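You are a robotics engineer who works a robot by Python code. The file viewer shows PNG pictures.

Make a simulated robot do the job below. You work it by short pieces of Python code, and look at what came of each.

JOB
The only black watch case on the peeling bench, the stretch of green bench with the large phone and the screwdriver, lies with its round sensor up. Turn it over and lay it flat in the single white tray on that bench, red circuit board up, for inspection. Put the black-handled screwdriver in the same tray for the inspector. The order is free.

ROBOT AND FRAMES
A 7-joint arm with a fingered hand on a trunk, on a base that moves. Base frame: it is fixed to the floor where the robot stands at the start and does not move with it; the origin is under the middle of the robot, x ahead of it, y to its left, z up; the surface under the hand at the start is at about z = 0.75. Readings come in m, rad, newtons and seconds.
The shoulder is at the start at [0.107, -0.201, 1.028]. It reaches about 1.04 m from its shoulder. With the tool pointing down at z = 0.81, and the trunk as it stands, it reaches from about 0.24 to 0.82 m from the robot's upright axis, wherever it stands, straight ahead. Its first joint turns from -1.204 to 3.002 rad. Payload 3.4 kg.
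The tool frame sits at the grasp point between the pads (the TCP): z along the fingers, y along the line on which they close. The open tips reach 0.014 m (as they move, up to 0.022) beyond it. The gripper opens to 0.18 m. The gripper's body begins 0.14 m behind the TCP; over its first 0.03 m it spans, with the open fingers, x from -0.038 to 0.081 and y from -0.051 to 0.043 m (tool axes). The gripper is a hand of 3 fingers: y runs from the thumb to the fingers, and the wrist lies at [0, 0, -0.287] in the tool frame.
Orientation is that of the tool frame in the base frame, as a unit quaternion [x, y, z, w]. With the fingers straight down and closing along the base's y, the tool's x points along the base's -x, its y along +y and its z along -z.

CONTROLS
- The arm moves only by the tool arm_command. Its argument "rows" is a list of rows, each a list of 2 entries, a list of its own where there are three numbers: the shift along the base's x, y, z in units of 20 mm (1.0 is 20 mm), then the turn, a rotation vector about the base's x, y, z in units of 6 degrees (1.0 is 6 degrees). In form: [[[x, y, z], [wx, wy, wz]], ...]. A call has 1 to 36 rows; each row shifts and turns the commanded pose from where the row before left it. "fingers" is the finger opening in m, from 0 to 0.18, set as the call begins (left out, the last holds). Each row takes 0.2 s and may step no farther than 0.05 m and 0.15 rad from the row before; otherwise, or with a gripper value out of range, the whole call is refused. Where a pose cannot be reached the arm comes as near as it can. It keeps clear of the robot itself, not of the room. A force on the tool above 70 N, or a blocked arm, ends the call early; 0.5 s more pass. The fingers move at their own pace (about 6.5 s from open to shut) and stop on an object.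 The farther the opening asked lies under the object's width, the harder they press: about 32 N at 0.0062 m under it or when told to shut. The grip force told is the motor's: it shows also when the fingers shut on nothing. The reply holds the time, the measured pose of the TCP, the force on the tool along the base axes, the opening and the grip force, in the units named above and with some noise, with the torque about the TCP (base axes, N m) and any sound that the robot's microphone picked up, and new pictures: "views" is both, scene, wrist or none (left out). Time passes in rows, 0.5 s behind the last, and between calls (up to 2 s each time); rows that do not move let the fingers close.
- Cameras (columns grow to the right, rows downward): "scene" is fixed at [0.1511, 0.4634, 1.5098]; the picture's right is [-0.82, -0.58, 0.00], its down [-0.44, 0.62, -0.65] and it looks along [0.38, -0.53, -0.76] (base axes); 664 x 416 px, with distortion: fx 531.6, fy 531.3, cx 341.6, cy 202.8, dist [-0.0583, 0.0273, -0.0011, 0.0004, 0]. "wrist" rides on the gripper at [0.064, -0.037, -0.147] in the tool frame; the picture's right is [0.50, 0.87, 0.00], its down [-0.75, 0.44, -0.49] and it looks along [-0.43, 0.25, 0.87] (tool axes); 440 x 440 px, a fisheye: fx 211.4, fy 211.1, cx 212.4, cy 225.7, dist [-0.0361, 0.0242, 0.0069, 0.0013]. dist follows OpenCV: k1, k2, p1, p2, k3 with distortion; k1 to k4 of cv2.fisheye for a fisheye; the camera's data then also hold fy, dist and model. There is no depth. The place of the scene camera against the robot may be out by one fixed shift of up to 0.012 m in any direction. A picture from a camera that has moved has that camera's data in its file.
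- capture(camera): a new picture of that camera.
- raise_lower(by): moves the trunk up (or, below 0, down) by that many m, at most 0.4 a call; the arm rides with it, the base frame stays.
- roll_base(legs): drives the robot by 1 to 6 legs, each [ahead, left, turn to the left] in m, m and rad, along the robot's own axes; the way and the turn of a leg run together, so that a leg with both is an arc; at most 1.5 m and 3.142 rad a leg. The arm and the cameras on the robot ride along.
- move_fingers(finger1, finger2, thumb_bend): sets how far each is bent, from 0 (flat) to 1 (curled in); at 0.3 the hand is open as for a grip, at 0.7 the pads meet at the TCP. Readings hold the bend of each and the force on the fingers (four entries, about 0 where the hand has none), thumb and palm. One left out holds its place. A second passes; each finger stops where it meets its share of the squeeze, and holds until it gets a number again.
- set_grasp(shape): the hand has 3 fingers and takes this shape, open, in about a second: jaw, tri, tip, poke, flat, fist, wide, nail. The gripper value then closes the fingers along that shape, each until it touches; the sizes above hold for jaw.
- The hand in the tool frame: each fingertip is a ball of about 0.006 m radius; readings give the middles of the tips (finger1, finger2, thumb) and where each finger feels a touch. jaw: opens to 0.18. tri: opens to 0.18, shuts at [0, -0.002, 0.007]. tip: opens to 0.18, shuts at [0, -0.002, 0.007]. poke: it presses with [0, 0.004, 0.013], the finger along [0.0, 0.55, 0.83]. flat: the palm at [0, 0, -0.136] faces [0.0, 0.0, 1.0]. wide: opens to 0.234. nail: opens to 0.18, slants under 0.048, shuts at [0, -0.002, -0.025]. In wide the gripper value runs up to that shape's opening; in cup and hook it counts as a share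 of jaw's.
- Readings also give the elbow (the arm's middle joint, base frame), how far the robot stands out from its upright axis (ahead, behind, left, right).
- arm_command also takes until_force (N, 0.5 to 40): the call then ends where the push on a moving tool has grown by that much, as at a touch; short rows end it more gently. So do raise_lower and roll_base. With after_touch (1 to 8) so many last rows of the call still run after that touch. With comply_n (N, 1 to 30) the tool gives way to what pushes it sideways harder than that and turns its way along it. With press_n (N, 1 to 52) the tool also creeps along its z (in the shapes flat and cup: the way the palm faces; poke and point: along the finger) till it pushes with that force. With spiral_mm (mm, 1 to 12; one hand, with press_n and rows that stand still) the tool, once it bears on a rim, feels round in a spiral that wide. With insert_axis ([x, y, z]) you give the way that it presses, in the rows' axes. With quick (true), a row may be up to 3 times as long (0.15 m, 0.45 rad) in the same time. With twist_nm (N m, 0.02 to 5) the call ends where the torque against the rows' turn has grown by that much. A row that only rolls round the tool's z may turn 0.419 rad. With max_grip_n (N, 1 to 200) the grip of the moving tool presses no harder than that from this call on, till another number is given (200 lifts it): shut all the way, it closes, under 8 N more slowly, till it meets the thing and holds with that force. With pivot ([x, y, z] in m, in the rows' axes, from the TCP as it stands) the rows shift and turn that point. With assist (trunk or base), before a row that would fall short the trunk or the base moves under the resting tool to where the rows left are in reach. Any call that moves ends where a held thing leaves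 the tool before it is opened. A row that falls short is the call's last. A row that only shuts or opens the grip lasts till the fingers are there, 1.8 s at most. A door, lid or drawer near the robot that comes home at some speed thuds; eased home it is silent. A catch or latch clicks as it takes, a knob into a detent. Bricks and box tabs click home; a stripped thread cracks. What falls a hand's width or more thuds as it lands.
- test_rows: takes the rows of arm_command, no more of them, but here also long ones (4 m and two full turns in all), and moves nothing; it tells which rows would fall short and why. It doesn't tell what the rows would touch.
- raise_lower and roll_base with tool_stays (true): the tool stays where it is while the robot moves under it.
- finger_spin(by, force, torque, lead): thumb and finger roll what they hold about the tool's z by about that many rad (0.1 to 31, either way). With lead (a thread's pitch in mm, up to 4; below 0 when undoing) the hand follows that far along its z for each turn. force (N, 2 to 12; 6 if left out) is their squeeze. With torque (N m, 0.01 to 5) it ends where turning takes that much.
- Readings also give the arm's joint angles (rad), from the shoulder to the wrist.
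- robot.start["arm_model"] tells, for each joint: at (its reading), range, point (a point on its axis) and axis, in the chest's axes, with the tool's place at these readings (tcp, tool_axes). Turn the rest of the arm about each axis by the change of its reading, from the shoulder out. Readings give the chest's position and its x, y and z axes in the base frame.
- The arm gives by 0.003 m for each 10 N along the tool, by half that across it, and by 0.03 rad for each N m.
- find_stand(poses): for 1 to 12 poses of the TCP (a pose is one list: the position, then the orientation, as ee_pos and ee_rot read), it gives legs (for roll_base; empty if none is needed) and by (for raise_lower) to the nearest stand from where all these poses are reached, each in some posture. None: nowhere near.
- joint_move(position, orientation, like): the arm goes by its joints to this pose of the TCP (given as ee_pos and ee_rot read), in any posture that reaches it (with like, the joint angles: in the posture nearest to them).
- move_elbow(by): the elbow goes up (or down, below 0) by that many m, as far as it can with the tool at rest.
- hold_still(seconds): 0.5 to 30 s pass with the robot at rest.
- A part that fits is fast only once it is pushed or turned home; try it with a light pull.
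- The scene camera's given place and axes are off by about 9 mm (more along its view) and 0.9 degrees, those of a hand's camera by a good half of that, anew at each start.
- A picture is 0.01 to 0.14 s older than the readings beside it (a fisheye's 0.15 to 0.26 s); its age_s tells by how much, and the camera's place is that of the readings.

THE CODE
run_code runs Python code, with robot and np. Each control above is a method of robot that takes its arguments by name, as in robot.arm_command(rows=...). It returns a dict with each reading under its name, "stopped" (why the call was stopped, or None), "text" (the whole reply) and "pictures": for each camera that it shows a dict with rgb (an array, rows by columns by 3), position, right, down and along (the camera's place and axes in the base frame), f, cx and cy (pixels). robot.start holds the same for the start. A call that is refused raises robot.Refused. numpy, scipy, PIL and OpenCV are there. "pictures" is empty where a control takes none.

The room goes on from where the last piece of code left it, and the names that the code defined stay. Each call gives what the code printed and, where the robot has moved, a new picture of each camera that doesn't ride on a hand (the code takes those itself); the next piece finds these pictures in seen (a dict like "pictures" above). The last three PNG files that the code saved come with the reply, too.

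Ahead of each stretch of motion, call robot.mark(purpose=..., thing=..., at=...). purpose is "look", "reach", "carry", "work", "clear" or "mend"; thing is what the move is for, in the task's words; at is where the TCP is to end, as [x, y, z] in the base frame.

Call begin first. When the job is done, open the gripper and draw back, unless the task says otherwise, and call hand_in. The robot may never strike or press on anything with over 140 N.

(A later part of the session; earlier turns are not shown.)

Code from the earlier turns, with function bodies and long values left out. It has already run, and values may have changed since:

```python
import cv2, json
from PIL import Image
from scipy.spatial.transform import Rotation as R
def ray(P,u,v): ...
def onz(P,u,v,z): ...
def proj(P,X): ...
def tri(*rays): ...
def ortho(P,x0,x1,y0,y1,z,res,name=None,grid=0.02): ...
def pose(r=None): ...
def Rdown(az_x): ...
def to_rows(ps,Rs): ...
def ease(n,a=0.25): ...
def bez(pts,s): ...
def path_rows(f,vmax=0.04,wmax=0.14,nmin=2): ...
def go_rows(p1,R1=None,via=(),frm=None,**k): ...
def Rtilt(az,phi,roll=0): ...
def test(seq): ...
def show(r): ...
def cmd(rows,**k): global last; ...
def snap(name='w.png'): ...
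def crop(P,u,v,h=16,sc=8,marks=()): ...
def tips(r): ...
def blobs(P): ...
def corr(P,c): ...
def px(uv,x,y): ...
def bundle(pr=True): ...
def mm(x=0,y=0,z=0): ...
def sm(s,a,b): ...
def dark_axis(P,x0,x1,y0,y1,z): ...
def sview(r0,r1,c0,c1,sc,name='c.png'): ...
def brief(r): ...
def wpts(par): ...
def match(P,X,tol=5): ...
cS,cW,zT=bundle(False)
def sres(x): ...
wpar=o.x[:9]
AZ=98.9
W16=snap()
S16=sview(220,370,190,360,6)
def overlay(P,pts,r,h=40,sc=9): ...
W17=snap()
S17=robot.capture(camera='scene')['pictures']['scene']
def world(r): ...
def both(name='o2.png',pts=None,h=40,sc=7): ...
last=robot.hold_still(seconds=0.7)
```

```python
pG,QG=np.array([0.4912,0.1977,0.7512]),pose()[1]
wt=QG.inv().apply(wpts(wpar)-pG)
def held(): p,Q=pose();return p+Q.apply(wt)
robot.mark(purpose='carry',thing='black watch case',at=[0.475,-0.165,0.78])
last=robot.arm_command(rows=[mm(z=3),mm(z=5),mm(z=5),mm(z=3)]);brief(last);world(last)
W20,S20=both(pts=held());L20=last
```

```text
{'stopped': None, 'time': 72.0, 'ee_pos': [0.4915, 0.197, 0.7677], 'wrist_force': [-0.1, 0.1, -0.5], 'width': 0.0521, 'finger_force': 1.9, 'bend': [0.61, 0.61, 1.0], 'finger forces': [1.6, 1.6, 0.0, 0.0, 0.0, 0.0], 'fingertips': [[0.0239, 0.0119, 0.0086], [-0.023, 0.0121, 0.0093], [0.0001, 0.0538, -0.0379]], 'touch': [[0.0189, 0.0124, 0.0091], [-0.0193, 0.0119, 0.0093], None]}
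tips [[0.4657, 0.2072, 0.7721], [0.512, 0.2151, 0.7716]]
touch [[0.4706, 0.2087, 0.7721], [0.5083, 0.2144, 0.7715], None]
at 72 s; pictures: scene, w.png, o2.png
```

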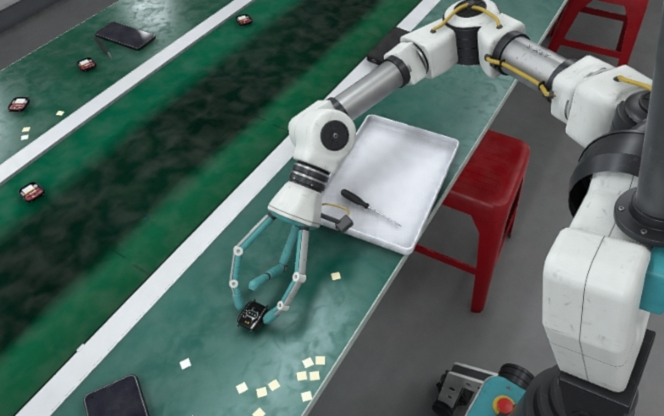

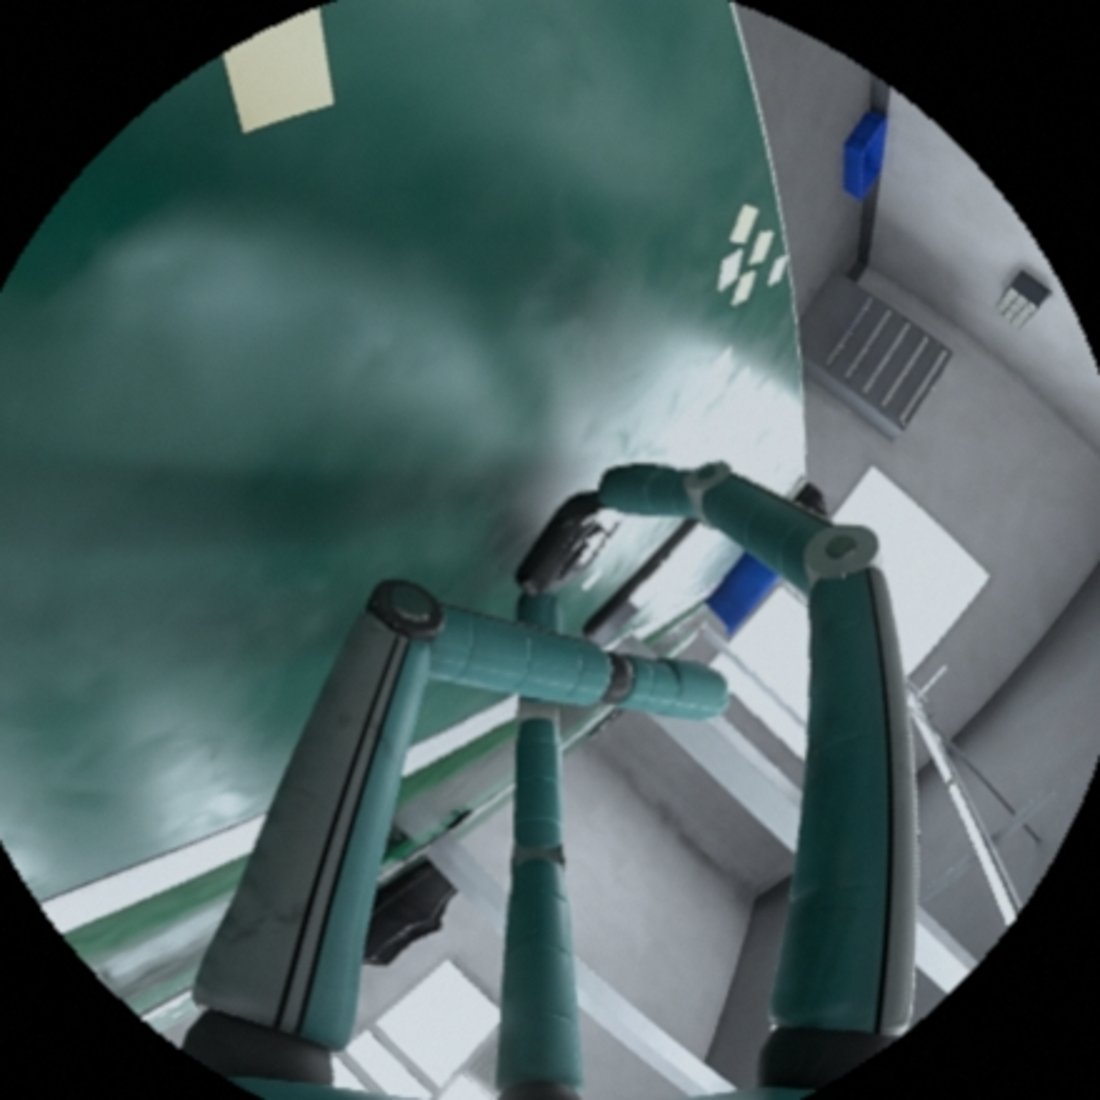

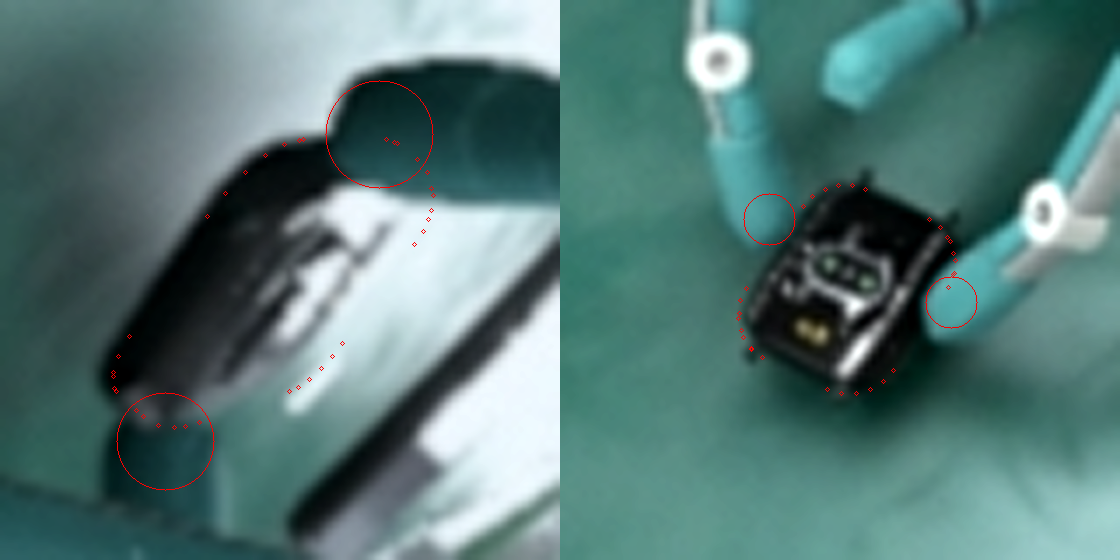

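```python
pin_t=np.array([0,0.012,0.009]);AZ2=88;zF=0.753
pinA=np.array([0.485,-0.150,0.796]);RA=Rtilt(AZ2,30,0);pA=pinA-RA.apply(pin_t)
p0=pG+[0,0,0.016]
def fcar(s):
    p=bez([p0,p0+[0,0,0.075],p0+[0,-0.08,0.085],pA+[0,0.1,0.04],pA+[0,0,0.04],pA],s)
    u=np.clip((s-0.04)/0.94,0,1)
    return p,Rtilt(AZ+(AZ2-AZ)*u,37-7*u,180*(1-u))
rows=path_rows(fcar,vmax=0.035,wmax=0.148)
keyp=np.vstack([wt,[[0,0.06,-0.034],[0,-0.039,-0.06],[0.05,0.033,-0.02],[-0.05,0.033,-0.02],[0.066,0.04,-0.07],[-0.066,0.04,-0.07],[0.085,-0.055,-0.145]]])
for s in np.linspace(0,1,11):
    p,Q=fcar(s);X=p+Q.apply(keyp);m=X[:,1]<0.02;print(round(s,1),p,X[:,2].min().round(3),X[m,2].min().round(3) if m.any() else None)
t=robot.test_rows(rows=rows);print(len(rows),t['text'])
if 'every row' in t['text']:
    robot.mark(purpose='carry',thing='black watch case',at=pA.tolist())
    cmd(rows);world(last)
    W21,S21=both(pts=held());L21=last
```

```text
0.0 [0.4912 0.1977 0.7672] 0.766 None
0.1 [0.4911 0.1897 0.7987] 0.795 None
0.2 [0.4908 0.1662 0.8202] 0.81 0.831
0.3 [0.4902 0.1292 0.834 ] 0.817 0.835
0.4 [0.4892 0.0821 0.8422] 0.818 0.842
0.5 [0.4881 0.0292 0.8461] 0.815 0.816
0.6 [ 0.4869 -0.0247  0.8466] 0.809 0.809
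0.7 [ 0.486  -0.0745  0.8439] 0.804 0.804
0.8 [ 0.4853 -0.1152  0.8378] 0.796 0.796
0.9 [ 0.485  -0.1422  0.8273] 0.785 0.785
1.0 [ 0.4849 -0.1518  0.8109] 0.77 0.77
30 every row is in reach
fingertips at the last pose, as now bent (base frame): [[0.509, -0.152, 0.795], [0.461, -0.15, 0.795], [0.483, -0.213, 0.782]]
time: 78.4
ee_pos: [0.4855, -0.1539, 0.8117]
ee_rot: [0.865, -0.018, 0.009, -0.502]
wrist_force: [-0.4, 0.2, -0.8]
ft_torque: [0.0, 0.04, -0.05]
width: 0.0521
finger_force: 1.0
shape: fingers
bend: [0.61, 0.61, 1.0]
finger forces: [1.5, 1.4, 0.0, 0.0, 0.1, 0.0]
fingertips: [[0.0239, 0.0119, 0.0086], [-0.023, 0.0121, 0.0093], [0.0001, 0.0538, -0.0379]]
touch: [[0.0188, 0.0119, 0.0091], [-0.0197, 0.012, 0.009], -]
joint angles: [1.016, 1.459, -1.018, 2.0, -0.684, 0.958, -1.487]
elbow: [0.1613, -0.5796, 0.987]
joints allow a turn about the tool's z of: [4.538, -1.571]
trunk travel left (down, up): [-0.14, 0.402]
robot x, y, heading: [-0.0003, 0.0003, -0.001]
stands out: [0.566, 0.255, 0.235, 0.659]
chest position: [0.0907, -0.0058, 1.0331]
chest axes: [[0.9557, 0.0017, -0.2944], [0.0, 1.0, 0.0057], [0.2944, -0.0055, 0.9557]]
tips [[0.5094, -0.1533, 0.797], [0.4626, -0.1509, 0.7966]]
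touch [[0.5043, -0.1527, 0.7968], [0.4659, -0.1512, 0.7969], None]
at 78 s; pictures: scene, w.png, o2.png
```

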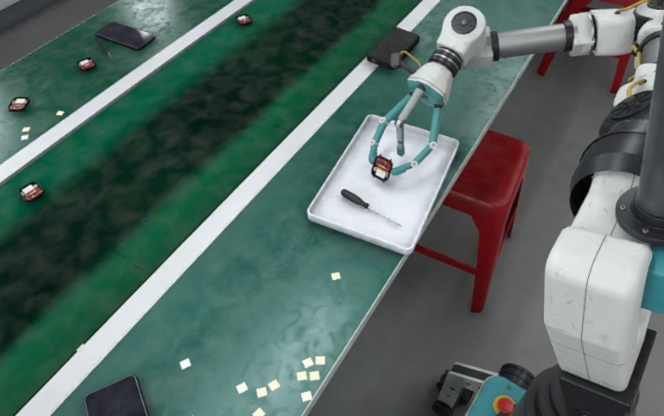

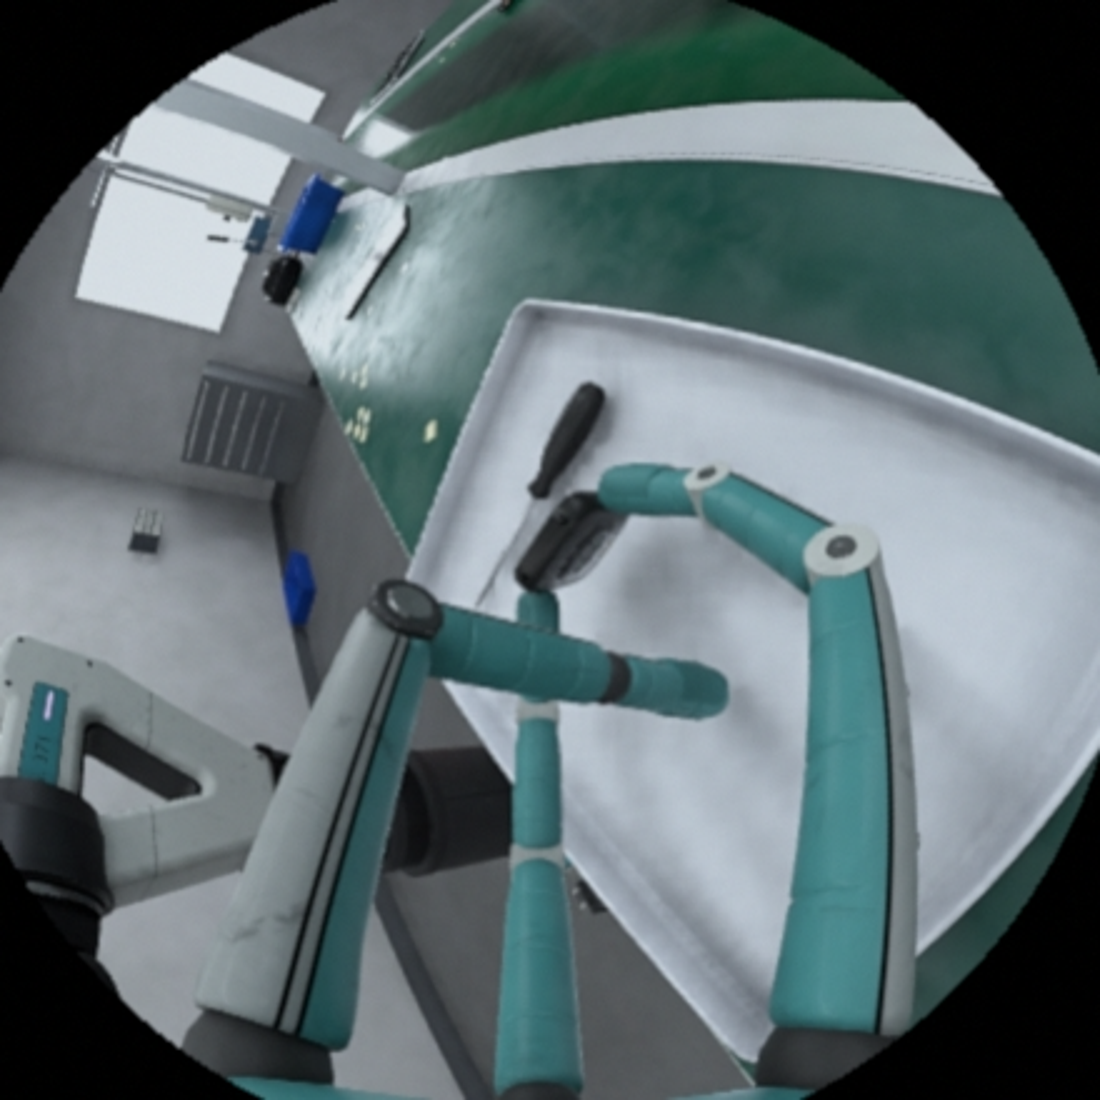

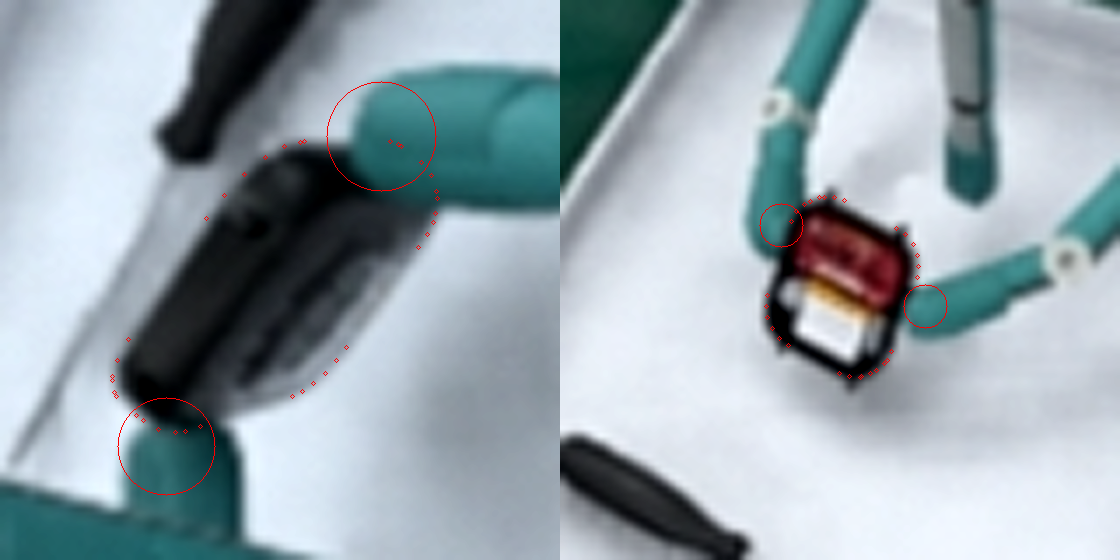

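```python
a2=np.array([np.cos(np.radians(AZ2)),np.sin(np.radians(AZ2)),0])
def arc(al):
    a=np.radians(al);h=0.0262*np.sin(a)+0.001*np.cos(a)
    back=0.029*(np.cos(a)-np.cos(np.radians(67)))+0.001
    phi=np.interp(h,[0.009,0.015,0.020,0.0245],[44.5,38.5,34,30.5])
    Q=Rtilt(AZ2,phi,0);pin=np.r_[pinA[:2],zF+h]-back*a2
    return pin-Q.apply(pin_t),Q
pc,Qc=arc(67)
seq=[(pA+(pc-pA)*s,Rtilt(AZ2,30+0.5*s,0)) for s in (0,0.18,0.42,0.66,0.86,1)]+[arc(a) for a in np.linspace(67,42,7)[1:]]
robot.mark(purpose='carry',thing='black watch case',at=arc(19)[0].tolist())
last=robot.arm_command(rows=to_rows([a for a,b in seq],[b for a,b in seq]),until_force=4);brief(last);world(last)
def held_rot(d):
    p,Q=pose();return p+Q.apply(pin_t+R.from_rotvec([np.radians(d),0,0]).apply(wt-pin_t))
W22,S22=both(pts=held_rot(25+5.5));L22=last
```

```text
{'stopped': None, 'time': 81.0, 'ee_pos': [0.4844, -0.1628, 0.7853], 'wrist_force': [0.0, 0.0, 0.3], 'width': 0.0521, 'finger_force': 1.5, 'bend': [0.61, 0.61, 1.0], 'finger forces': [1.3, 1.2, 0.0, 0.1, 0.0, 0.1], 'fingertips': [[0.0239, 0.0119, 0.0086], [-0.023, 0.0121, 0.0093], [0.0001, 0.0538, -0.0379]], 'touch': [[0.0191, 0.0104, 0.0093], [-0.0191, 0.0098, 0.0089], None]}
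tips [[0.5083, -0.1636, 0.7706], [0.4615, -0.1612, 0.77]]
touch [[0.5036, -0.162, 0.7714], [0.4654, -0.1603, 0.7722], None]
at 81 s; pictures: scene, w.png, o2.png
```

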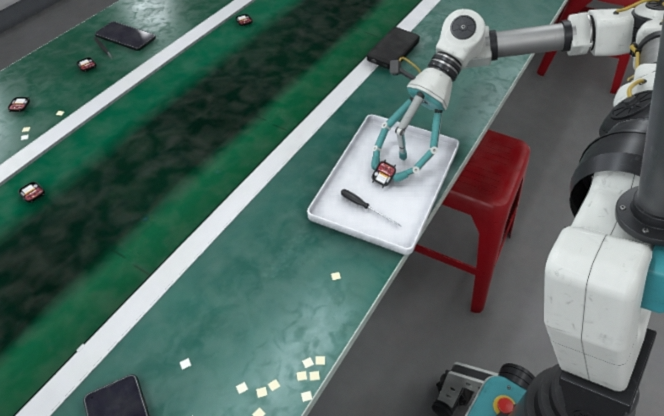

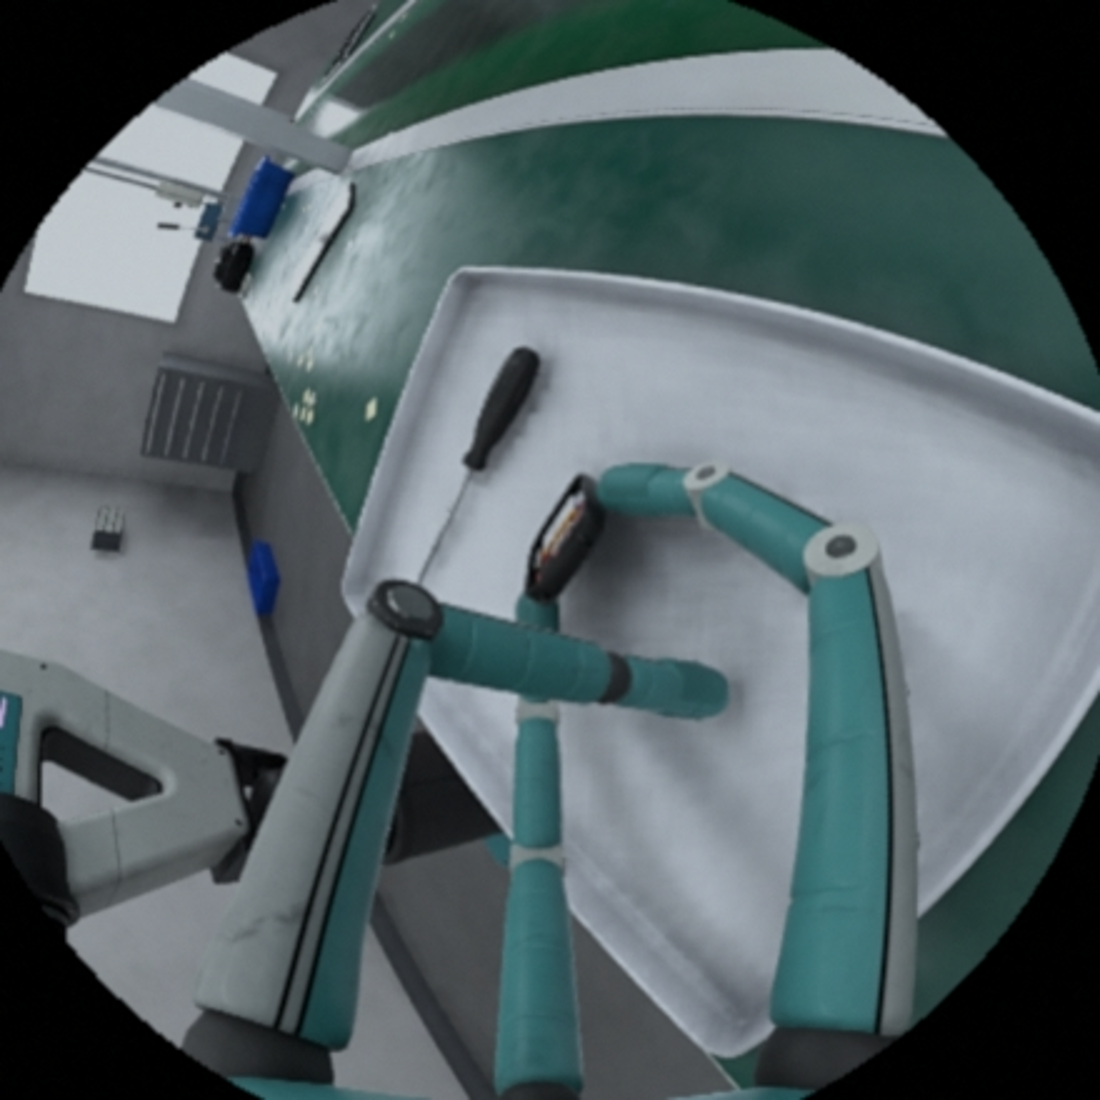

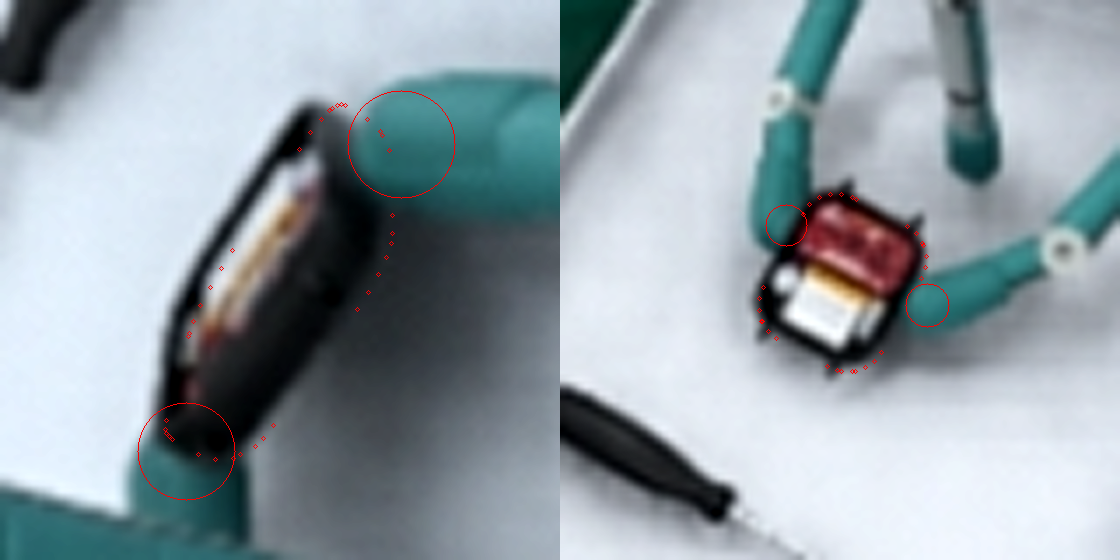

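```python
seq=[arc(a) for a in np.linspace(42,18,7)]
last=robot.arm_command(rows=to_rows([a for a,b in seq],[b for a,b in seq]),until_force=3);print(last['text']);world(last)
W23,S23=both(pts=held_rot(49+14));L23=last
```

```text
time: 82.2
ee_pos: [0.4852, -0.1655, 0.78]
ee_rot: [0.905, -0.017, 0.008, -0.425]
wrist_force: [-0.1, 0.2, 0.0]
ft_torque: [0.01, -0.01, -0.02]
width: 0.0509
finger_force: 0.0
shape: fingers
bend: [0.62, 0.62, 1.0]
finger forces: [0.1, 0.0, 0.0, 0.0, 0.1, 0.0]
fingertips: [[0.0215, 0.0123, 0.008], [-0.0213, 0.0109, 0.0081], [0.0001, 0.0538, -0.0379]]
joint angles: [1.075, 1.433, -1.012, 1.995, -0.909, 1.019, -1.307]
elbow: [0.1758, -0.5805, 0.9844]
joints allow a turn about the tool's z of: [4.363, -1.745]
trunk travel left (down, up): [-0.14, 0.403]
robot x, y, heading: [-0.0003, 0.0003, -0.001]
stands out: [0.566, 0.255, 0.235, 0.658]
chest position: [0.0908, -0.0058, 1.0331]
chest axes: [[0.9557, 0.0017, -0.2945], [0.0, 1.0, 0.0057], [0.2945, -0.0054, 0.9556]]
stopped in row 4: the held thing left the tool; the commanded pose is now the measured one
tips [[0.5066, -0.168, 0.7654], [0.4639, -0.1654, 0.7664]]
at 82 s; pictures: scene, w.png, o2.png
```

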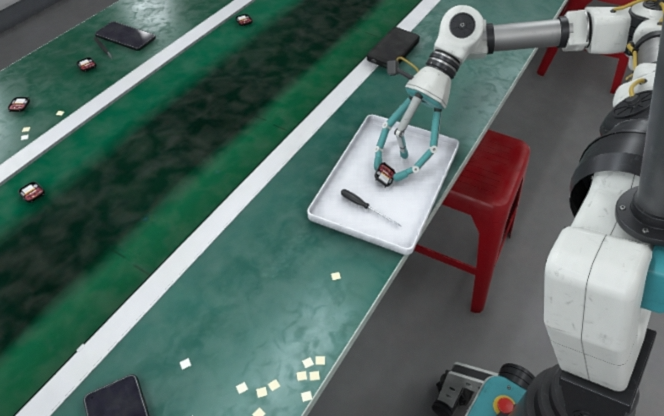

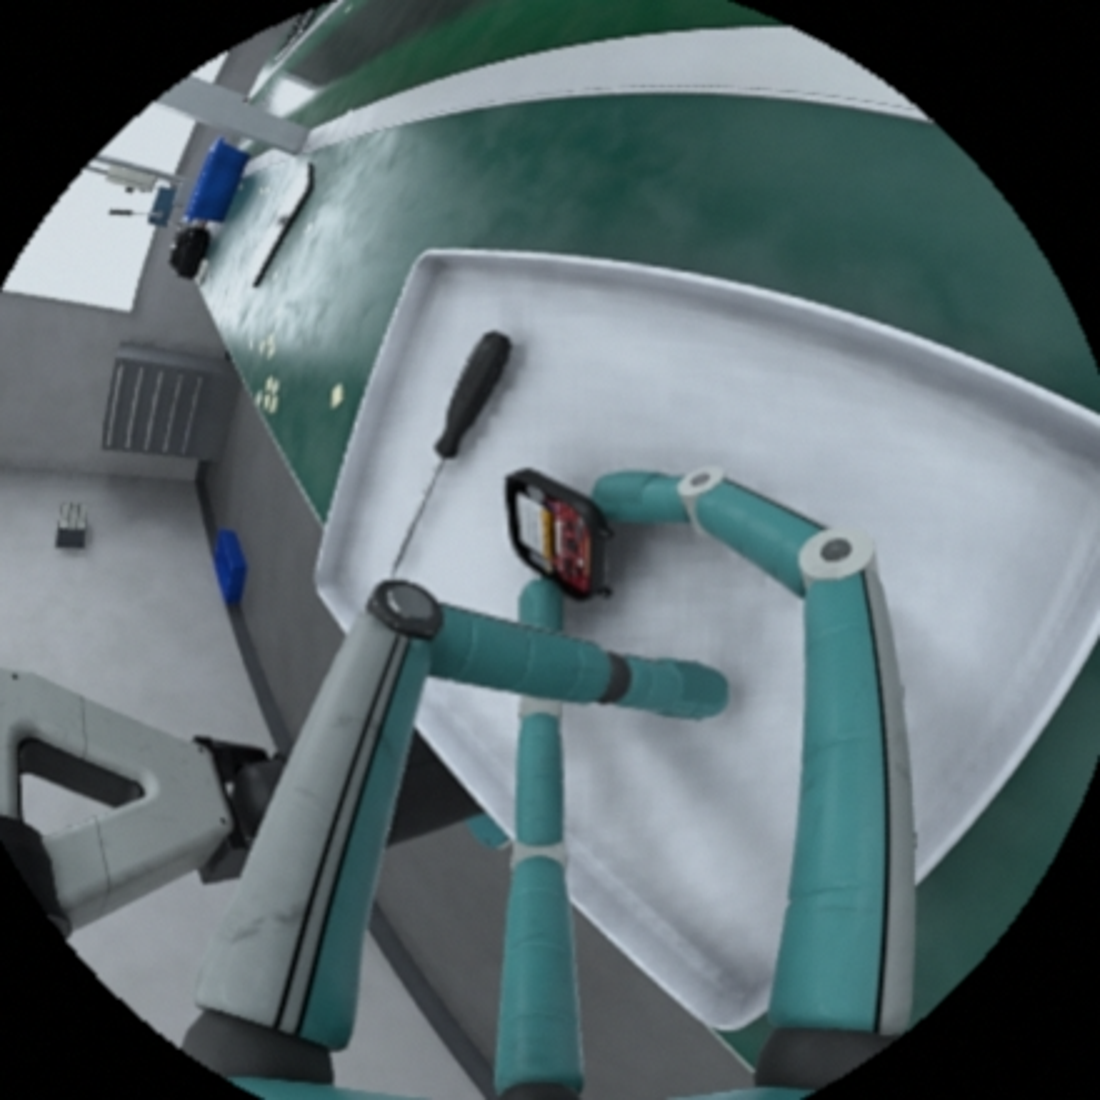

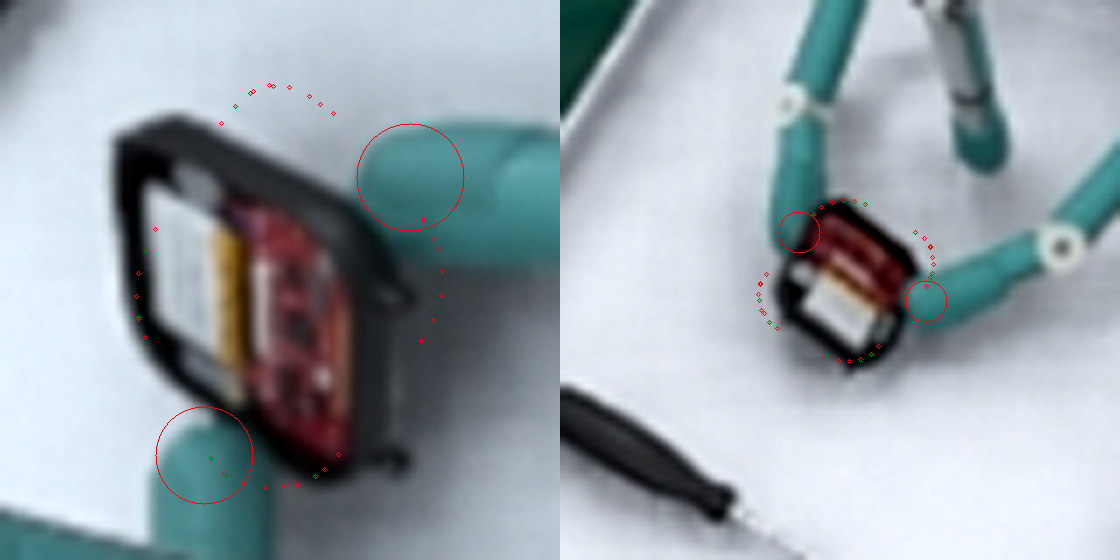

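```python
robot.mark(purpose='clear',thing='black watch case',at=[0.485,-0.166,0.78])
last=robot.move_fingers(finger1=0.54,finger2=0.54);print(last['text'])
W24,S24=both(pts=held_rot(67+10));L24=last
```

```text
time: 83.7
ee_pos: [0.485, -0.1655, 0.7802]
ee_rot: [0.905, -0.017, 0.008, -0.425]
wrist_force: [-0.6, -0.3, 0.4]
mean force: [-0.03, -0.09, 0.1]
ft_torque: [0.0, 0.02, -0.01]
width: 0.0512
finger_force: 0.8
shape: fingers
bend: [0.56, 0.56, 1.0]
finger forces: [0.6, 0.4, 0.1, 0.0, 0.0, 0.0]
fingertips: [[0.0336, 0.0184, 0.0083], [-0.0337, 0.0188, 0.0078], [0.0001, 0.0538, -0.0379]]
touch: [[0.0323, 0.022, 0.0151], [-0.0323, 0.0226, 0.0145], -]
joint angles: [1.075, 1.433, -1.012, 1.995, -0.911, 1.021, -1.306]
elbow: [0.1758, -0.5805, 0.9844]
trunk travel left (down, up): [-0.14, 0.403]
robot x, y, heading: [-0.0003, 0.0003, -0.001]
stands out: [0.566, 0.255, 0.235, 0.658]
chest position: [0.0906, -0.0058, 1.0332]
chest axes: [[0.9557, 0.0017, -0.2943], [0.0, 1.0, 0.0057], [0.2943, -0.0054, 0.9557]]
at 84 s; pictures: scene, w.png, o2.png
```

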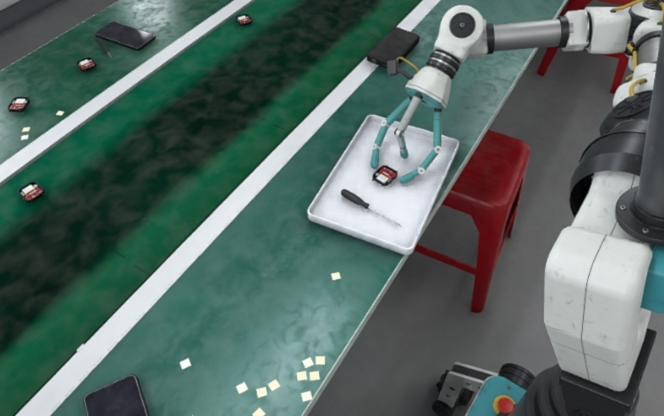

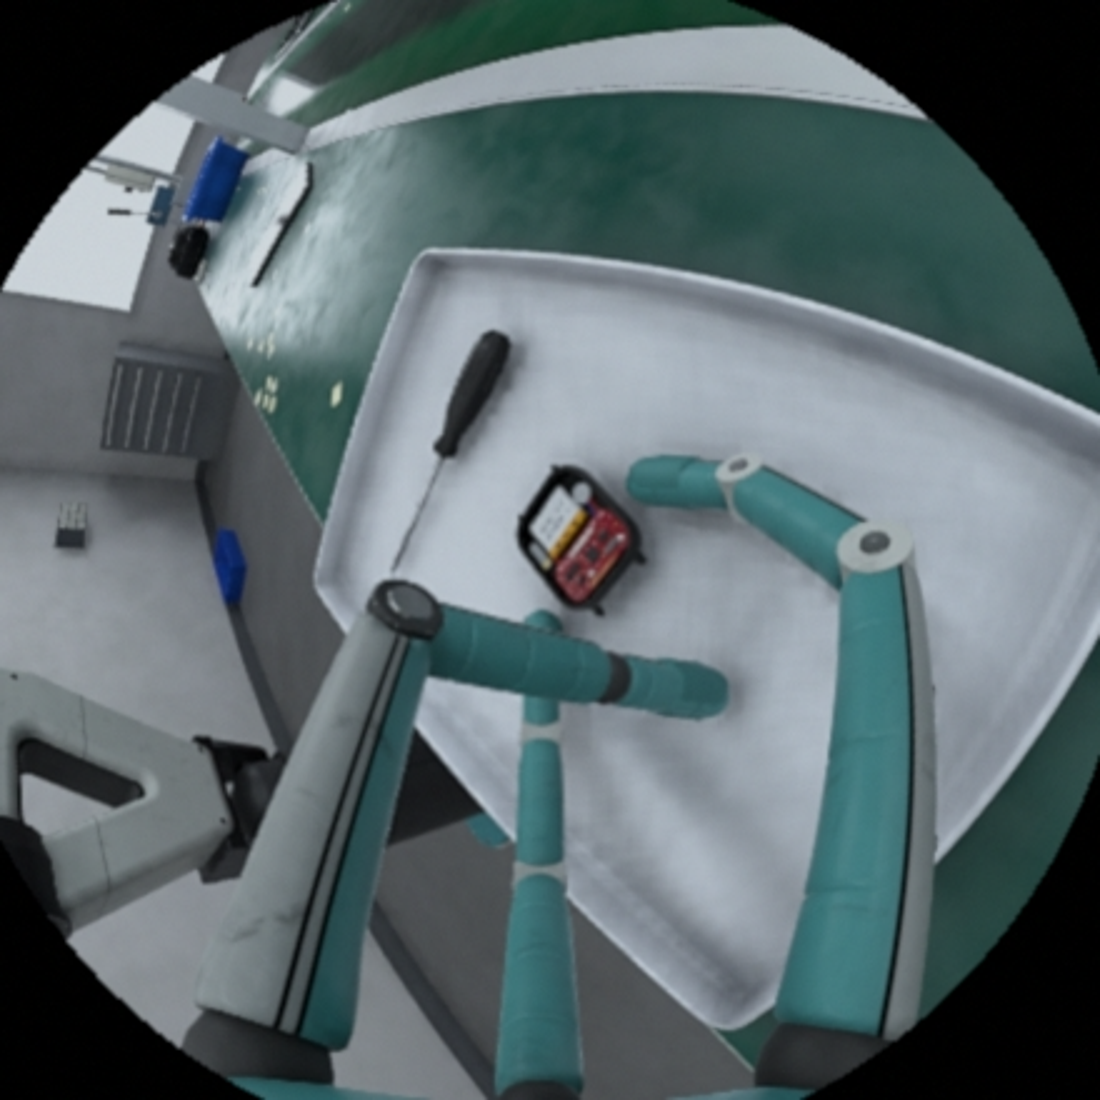

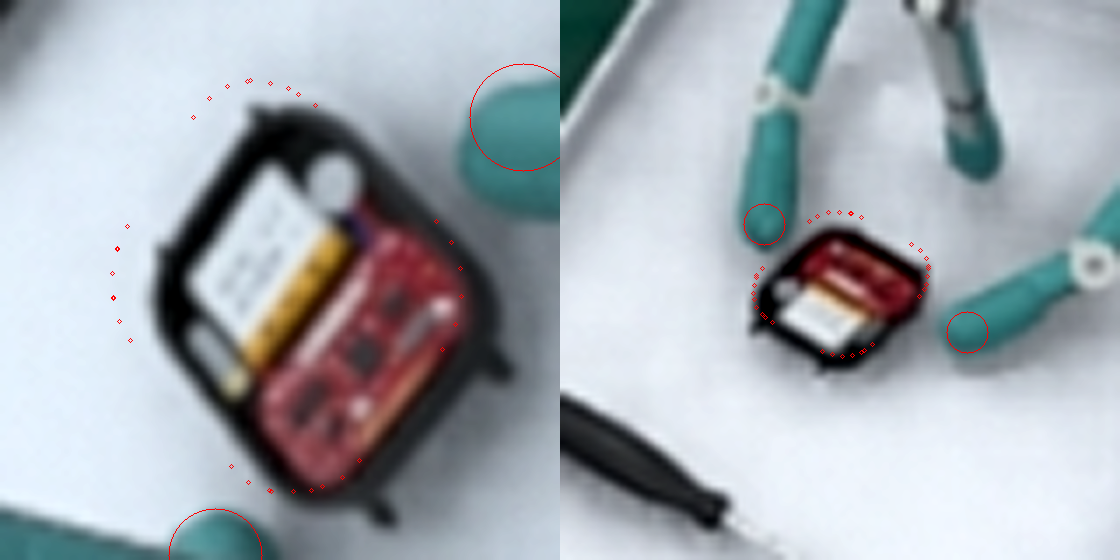

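```python
robot.mark(purpose='clear',thing='black watch case',at=[0.485,-0.20,0.96])
last=robot.arm_command(rows=[mm(z=6),mm(y=-2,z=14),mm(y=-4,z=20)]);brief(last)
cmd(go_rows([0.485,-0.20,0.96],nmin=14),fingers=0.18)
W25=snap();S25=sview(100,270,290,480,6)
```

```text
{'stopped': 'stopped in row 3: the held thing left the tool; the commanded pose is now the measured one', 'time': 84.8, 'ee_pos': [0.4841, -0.1714, 0.8154], 'wrist_force': [-0.6, 0.1, -1.0], 'width': 0.0516, 'finger_force': 0.1, 'bend': [0.54, 0.54, 1.0], 'finger forces': [0.0, 0.0, 0.0, 0.0, 0.1, 0.0], 'fingertips': [[0.0369, 0.022, 0.0072], [-0.0362, 0.021, 0.0072], [0.0001, 0.0538, -0.0379]], 'touch': None}
time: 88.0
ee_pos: [0.4858, -0.2012, 0.9593]
ee_rot: [0.905, -0.018, 0.007, -0.424]
wrist_force: [0.1, -0.4, -0.2]
ft_torque: [0.04, 0.01, 0.03]
width: 0.1802
finger_force: 0.0
shape: nail
bend: [0.3, 0.3, 0.29]
finger forces: [0.0, 0.1, 0.0, 0.0, 0.0, 0.0]
fingertips: [[0.0834, 0.0476, 0.0061], [-0.0833, 0.0474, 0.007], [-0.0002, -0.0968, 0.0067]]
joint angles: [1.335, 1.419, -0.778, 1.915, -0.805, 1.391, -1.03]
elbow: [0.1907, -0.5774, 1.0073]
joints allow a turn about the tool's z of: [4.014, -2.269]
trunk travel left (down, up): [-0.14, 0.403]
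robot x, y, heading: [-0.0003, 0.0003, -0.001]
stands out: [0.578, 0.255, 0.235, 0.657]
chest position: [0.0908, -0.0059, 1.0331]
chest axes: [[0.9556, 0.0017, -0.2945], [0.0, 1.0, 0.0058], [0.2945, -0.0055, 0.9556]]
at 88 s; pictures: scene, w.png, c.png
```

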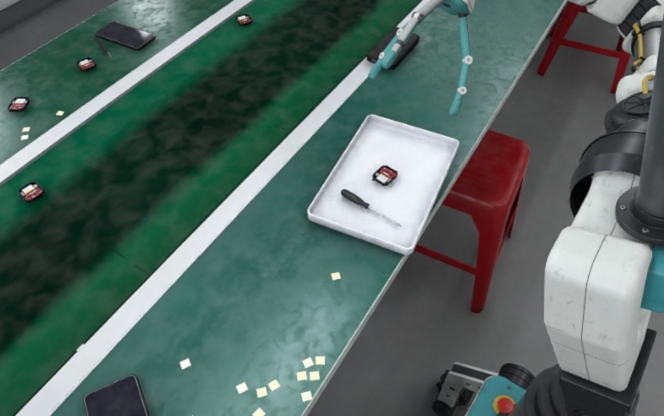

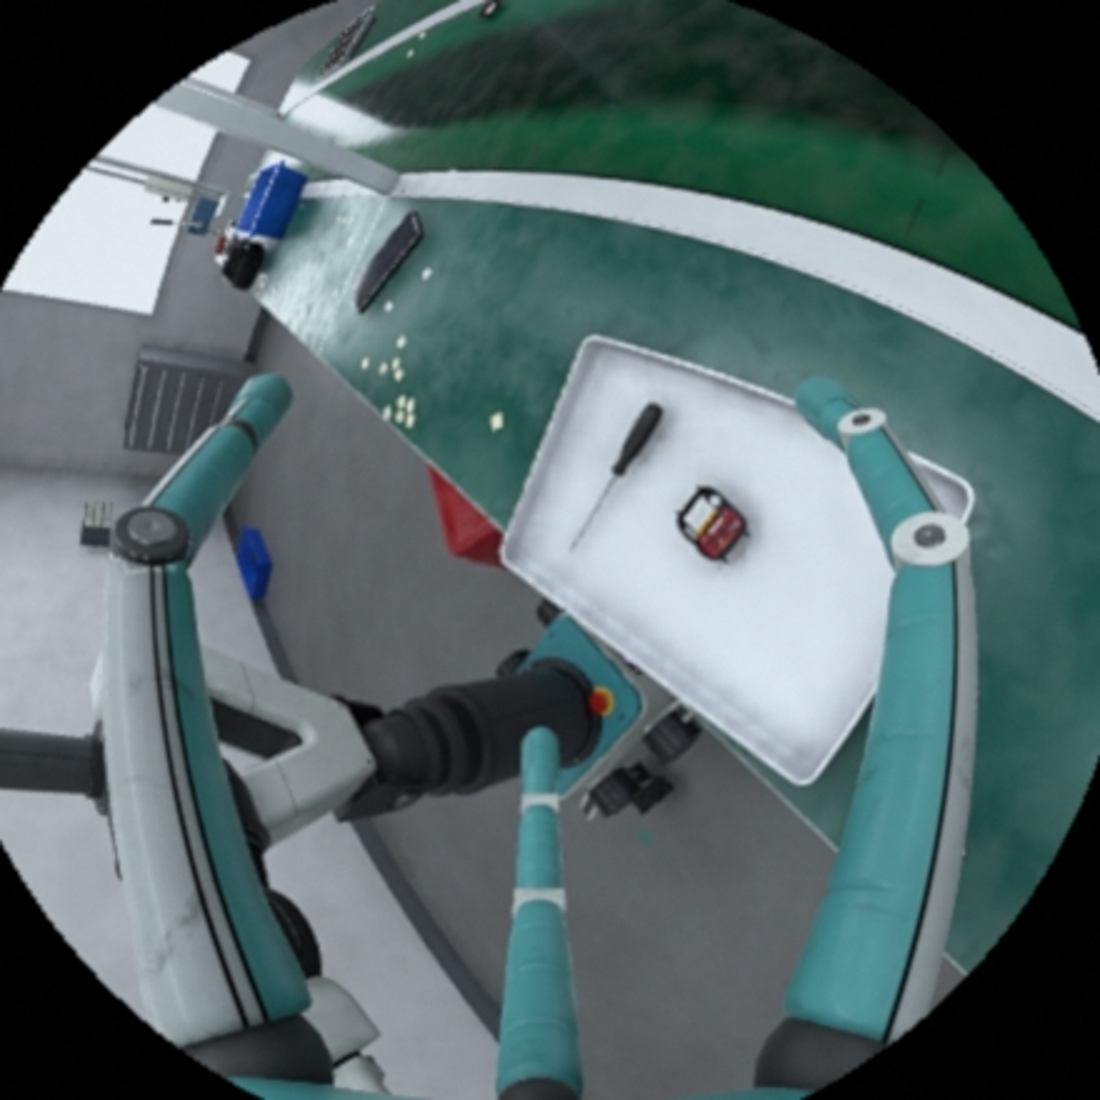

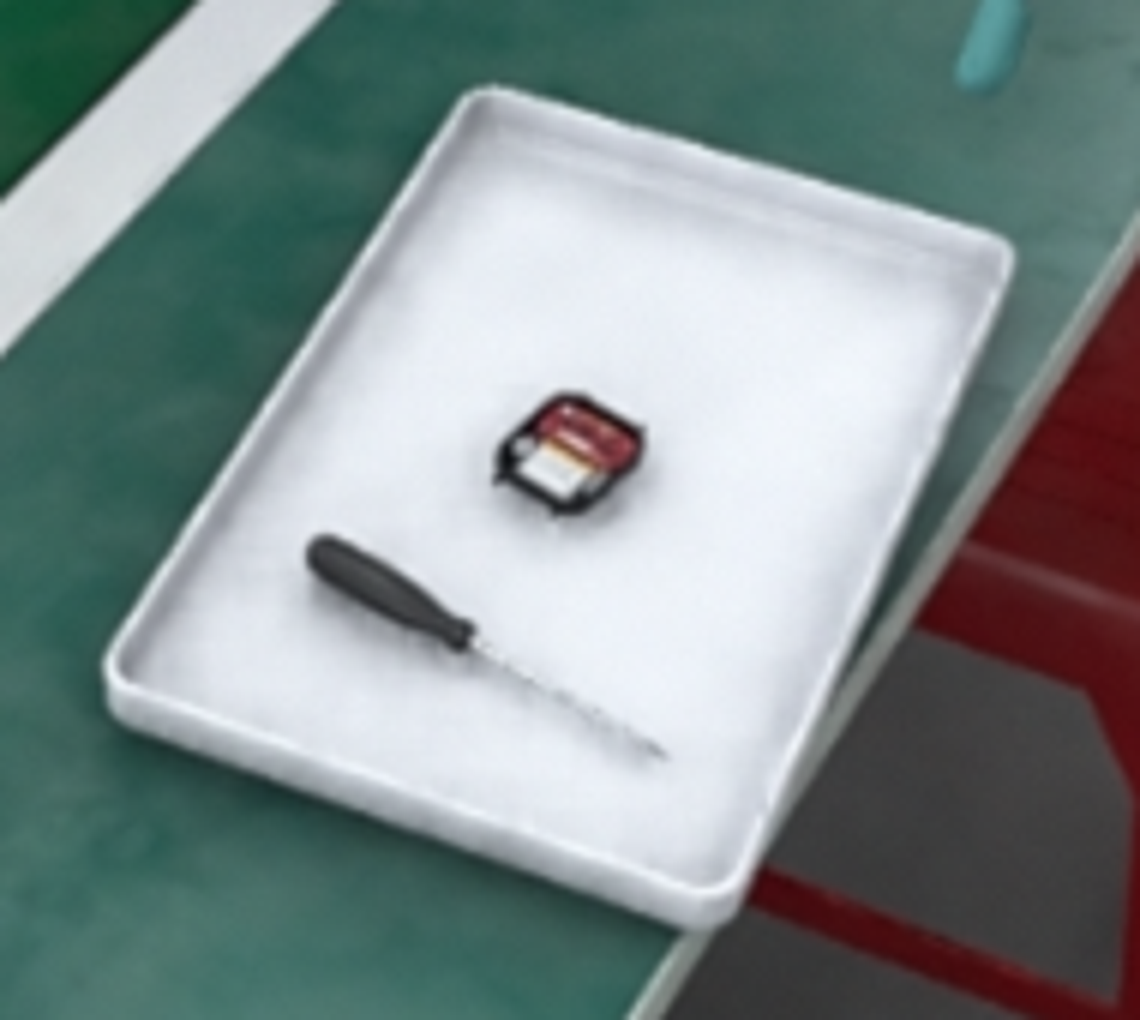

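Request:
hand_in()

```text
Handed in.
```

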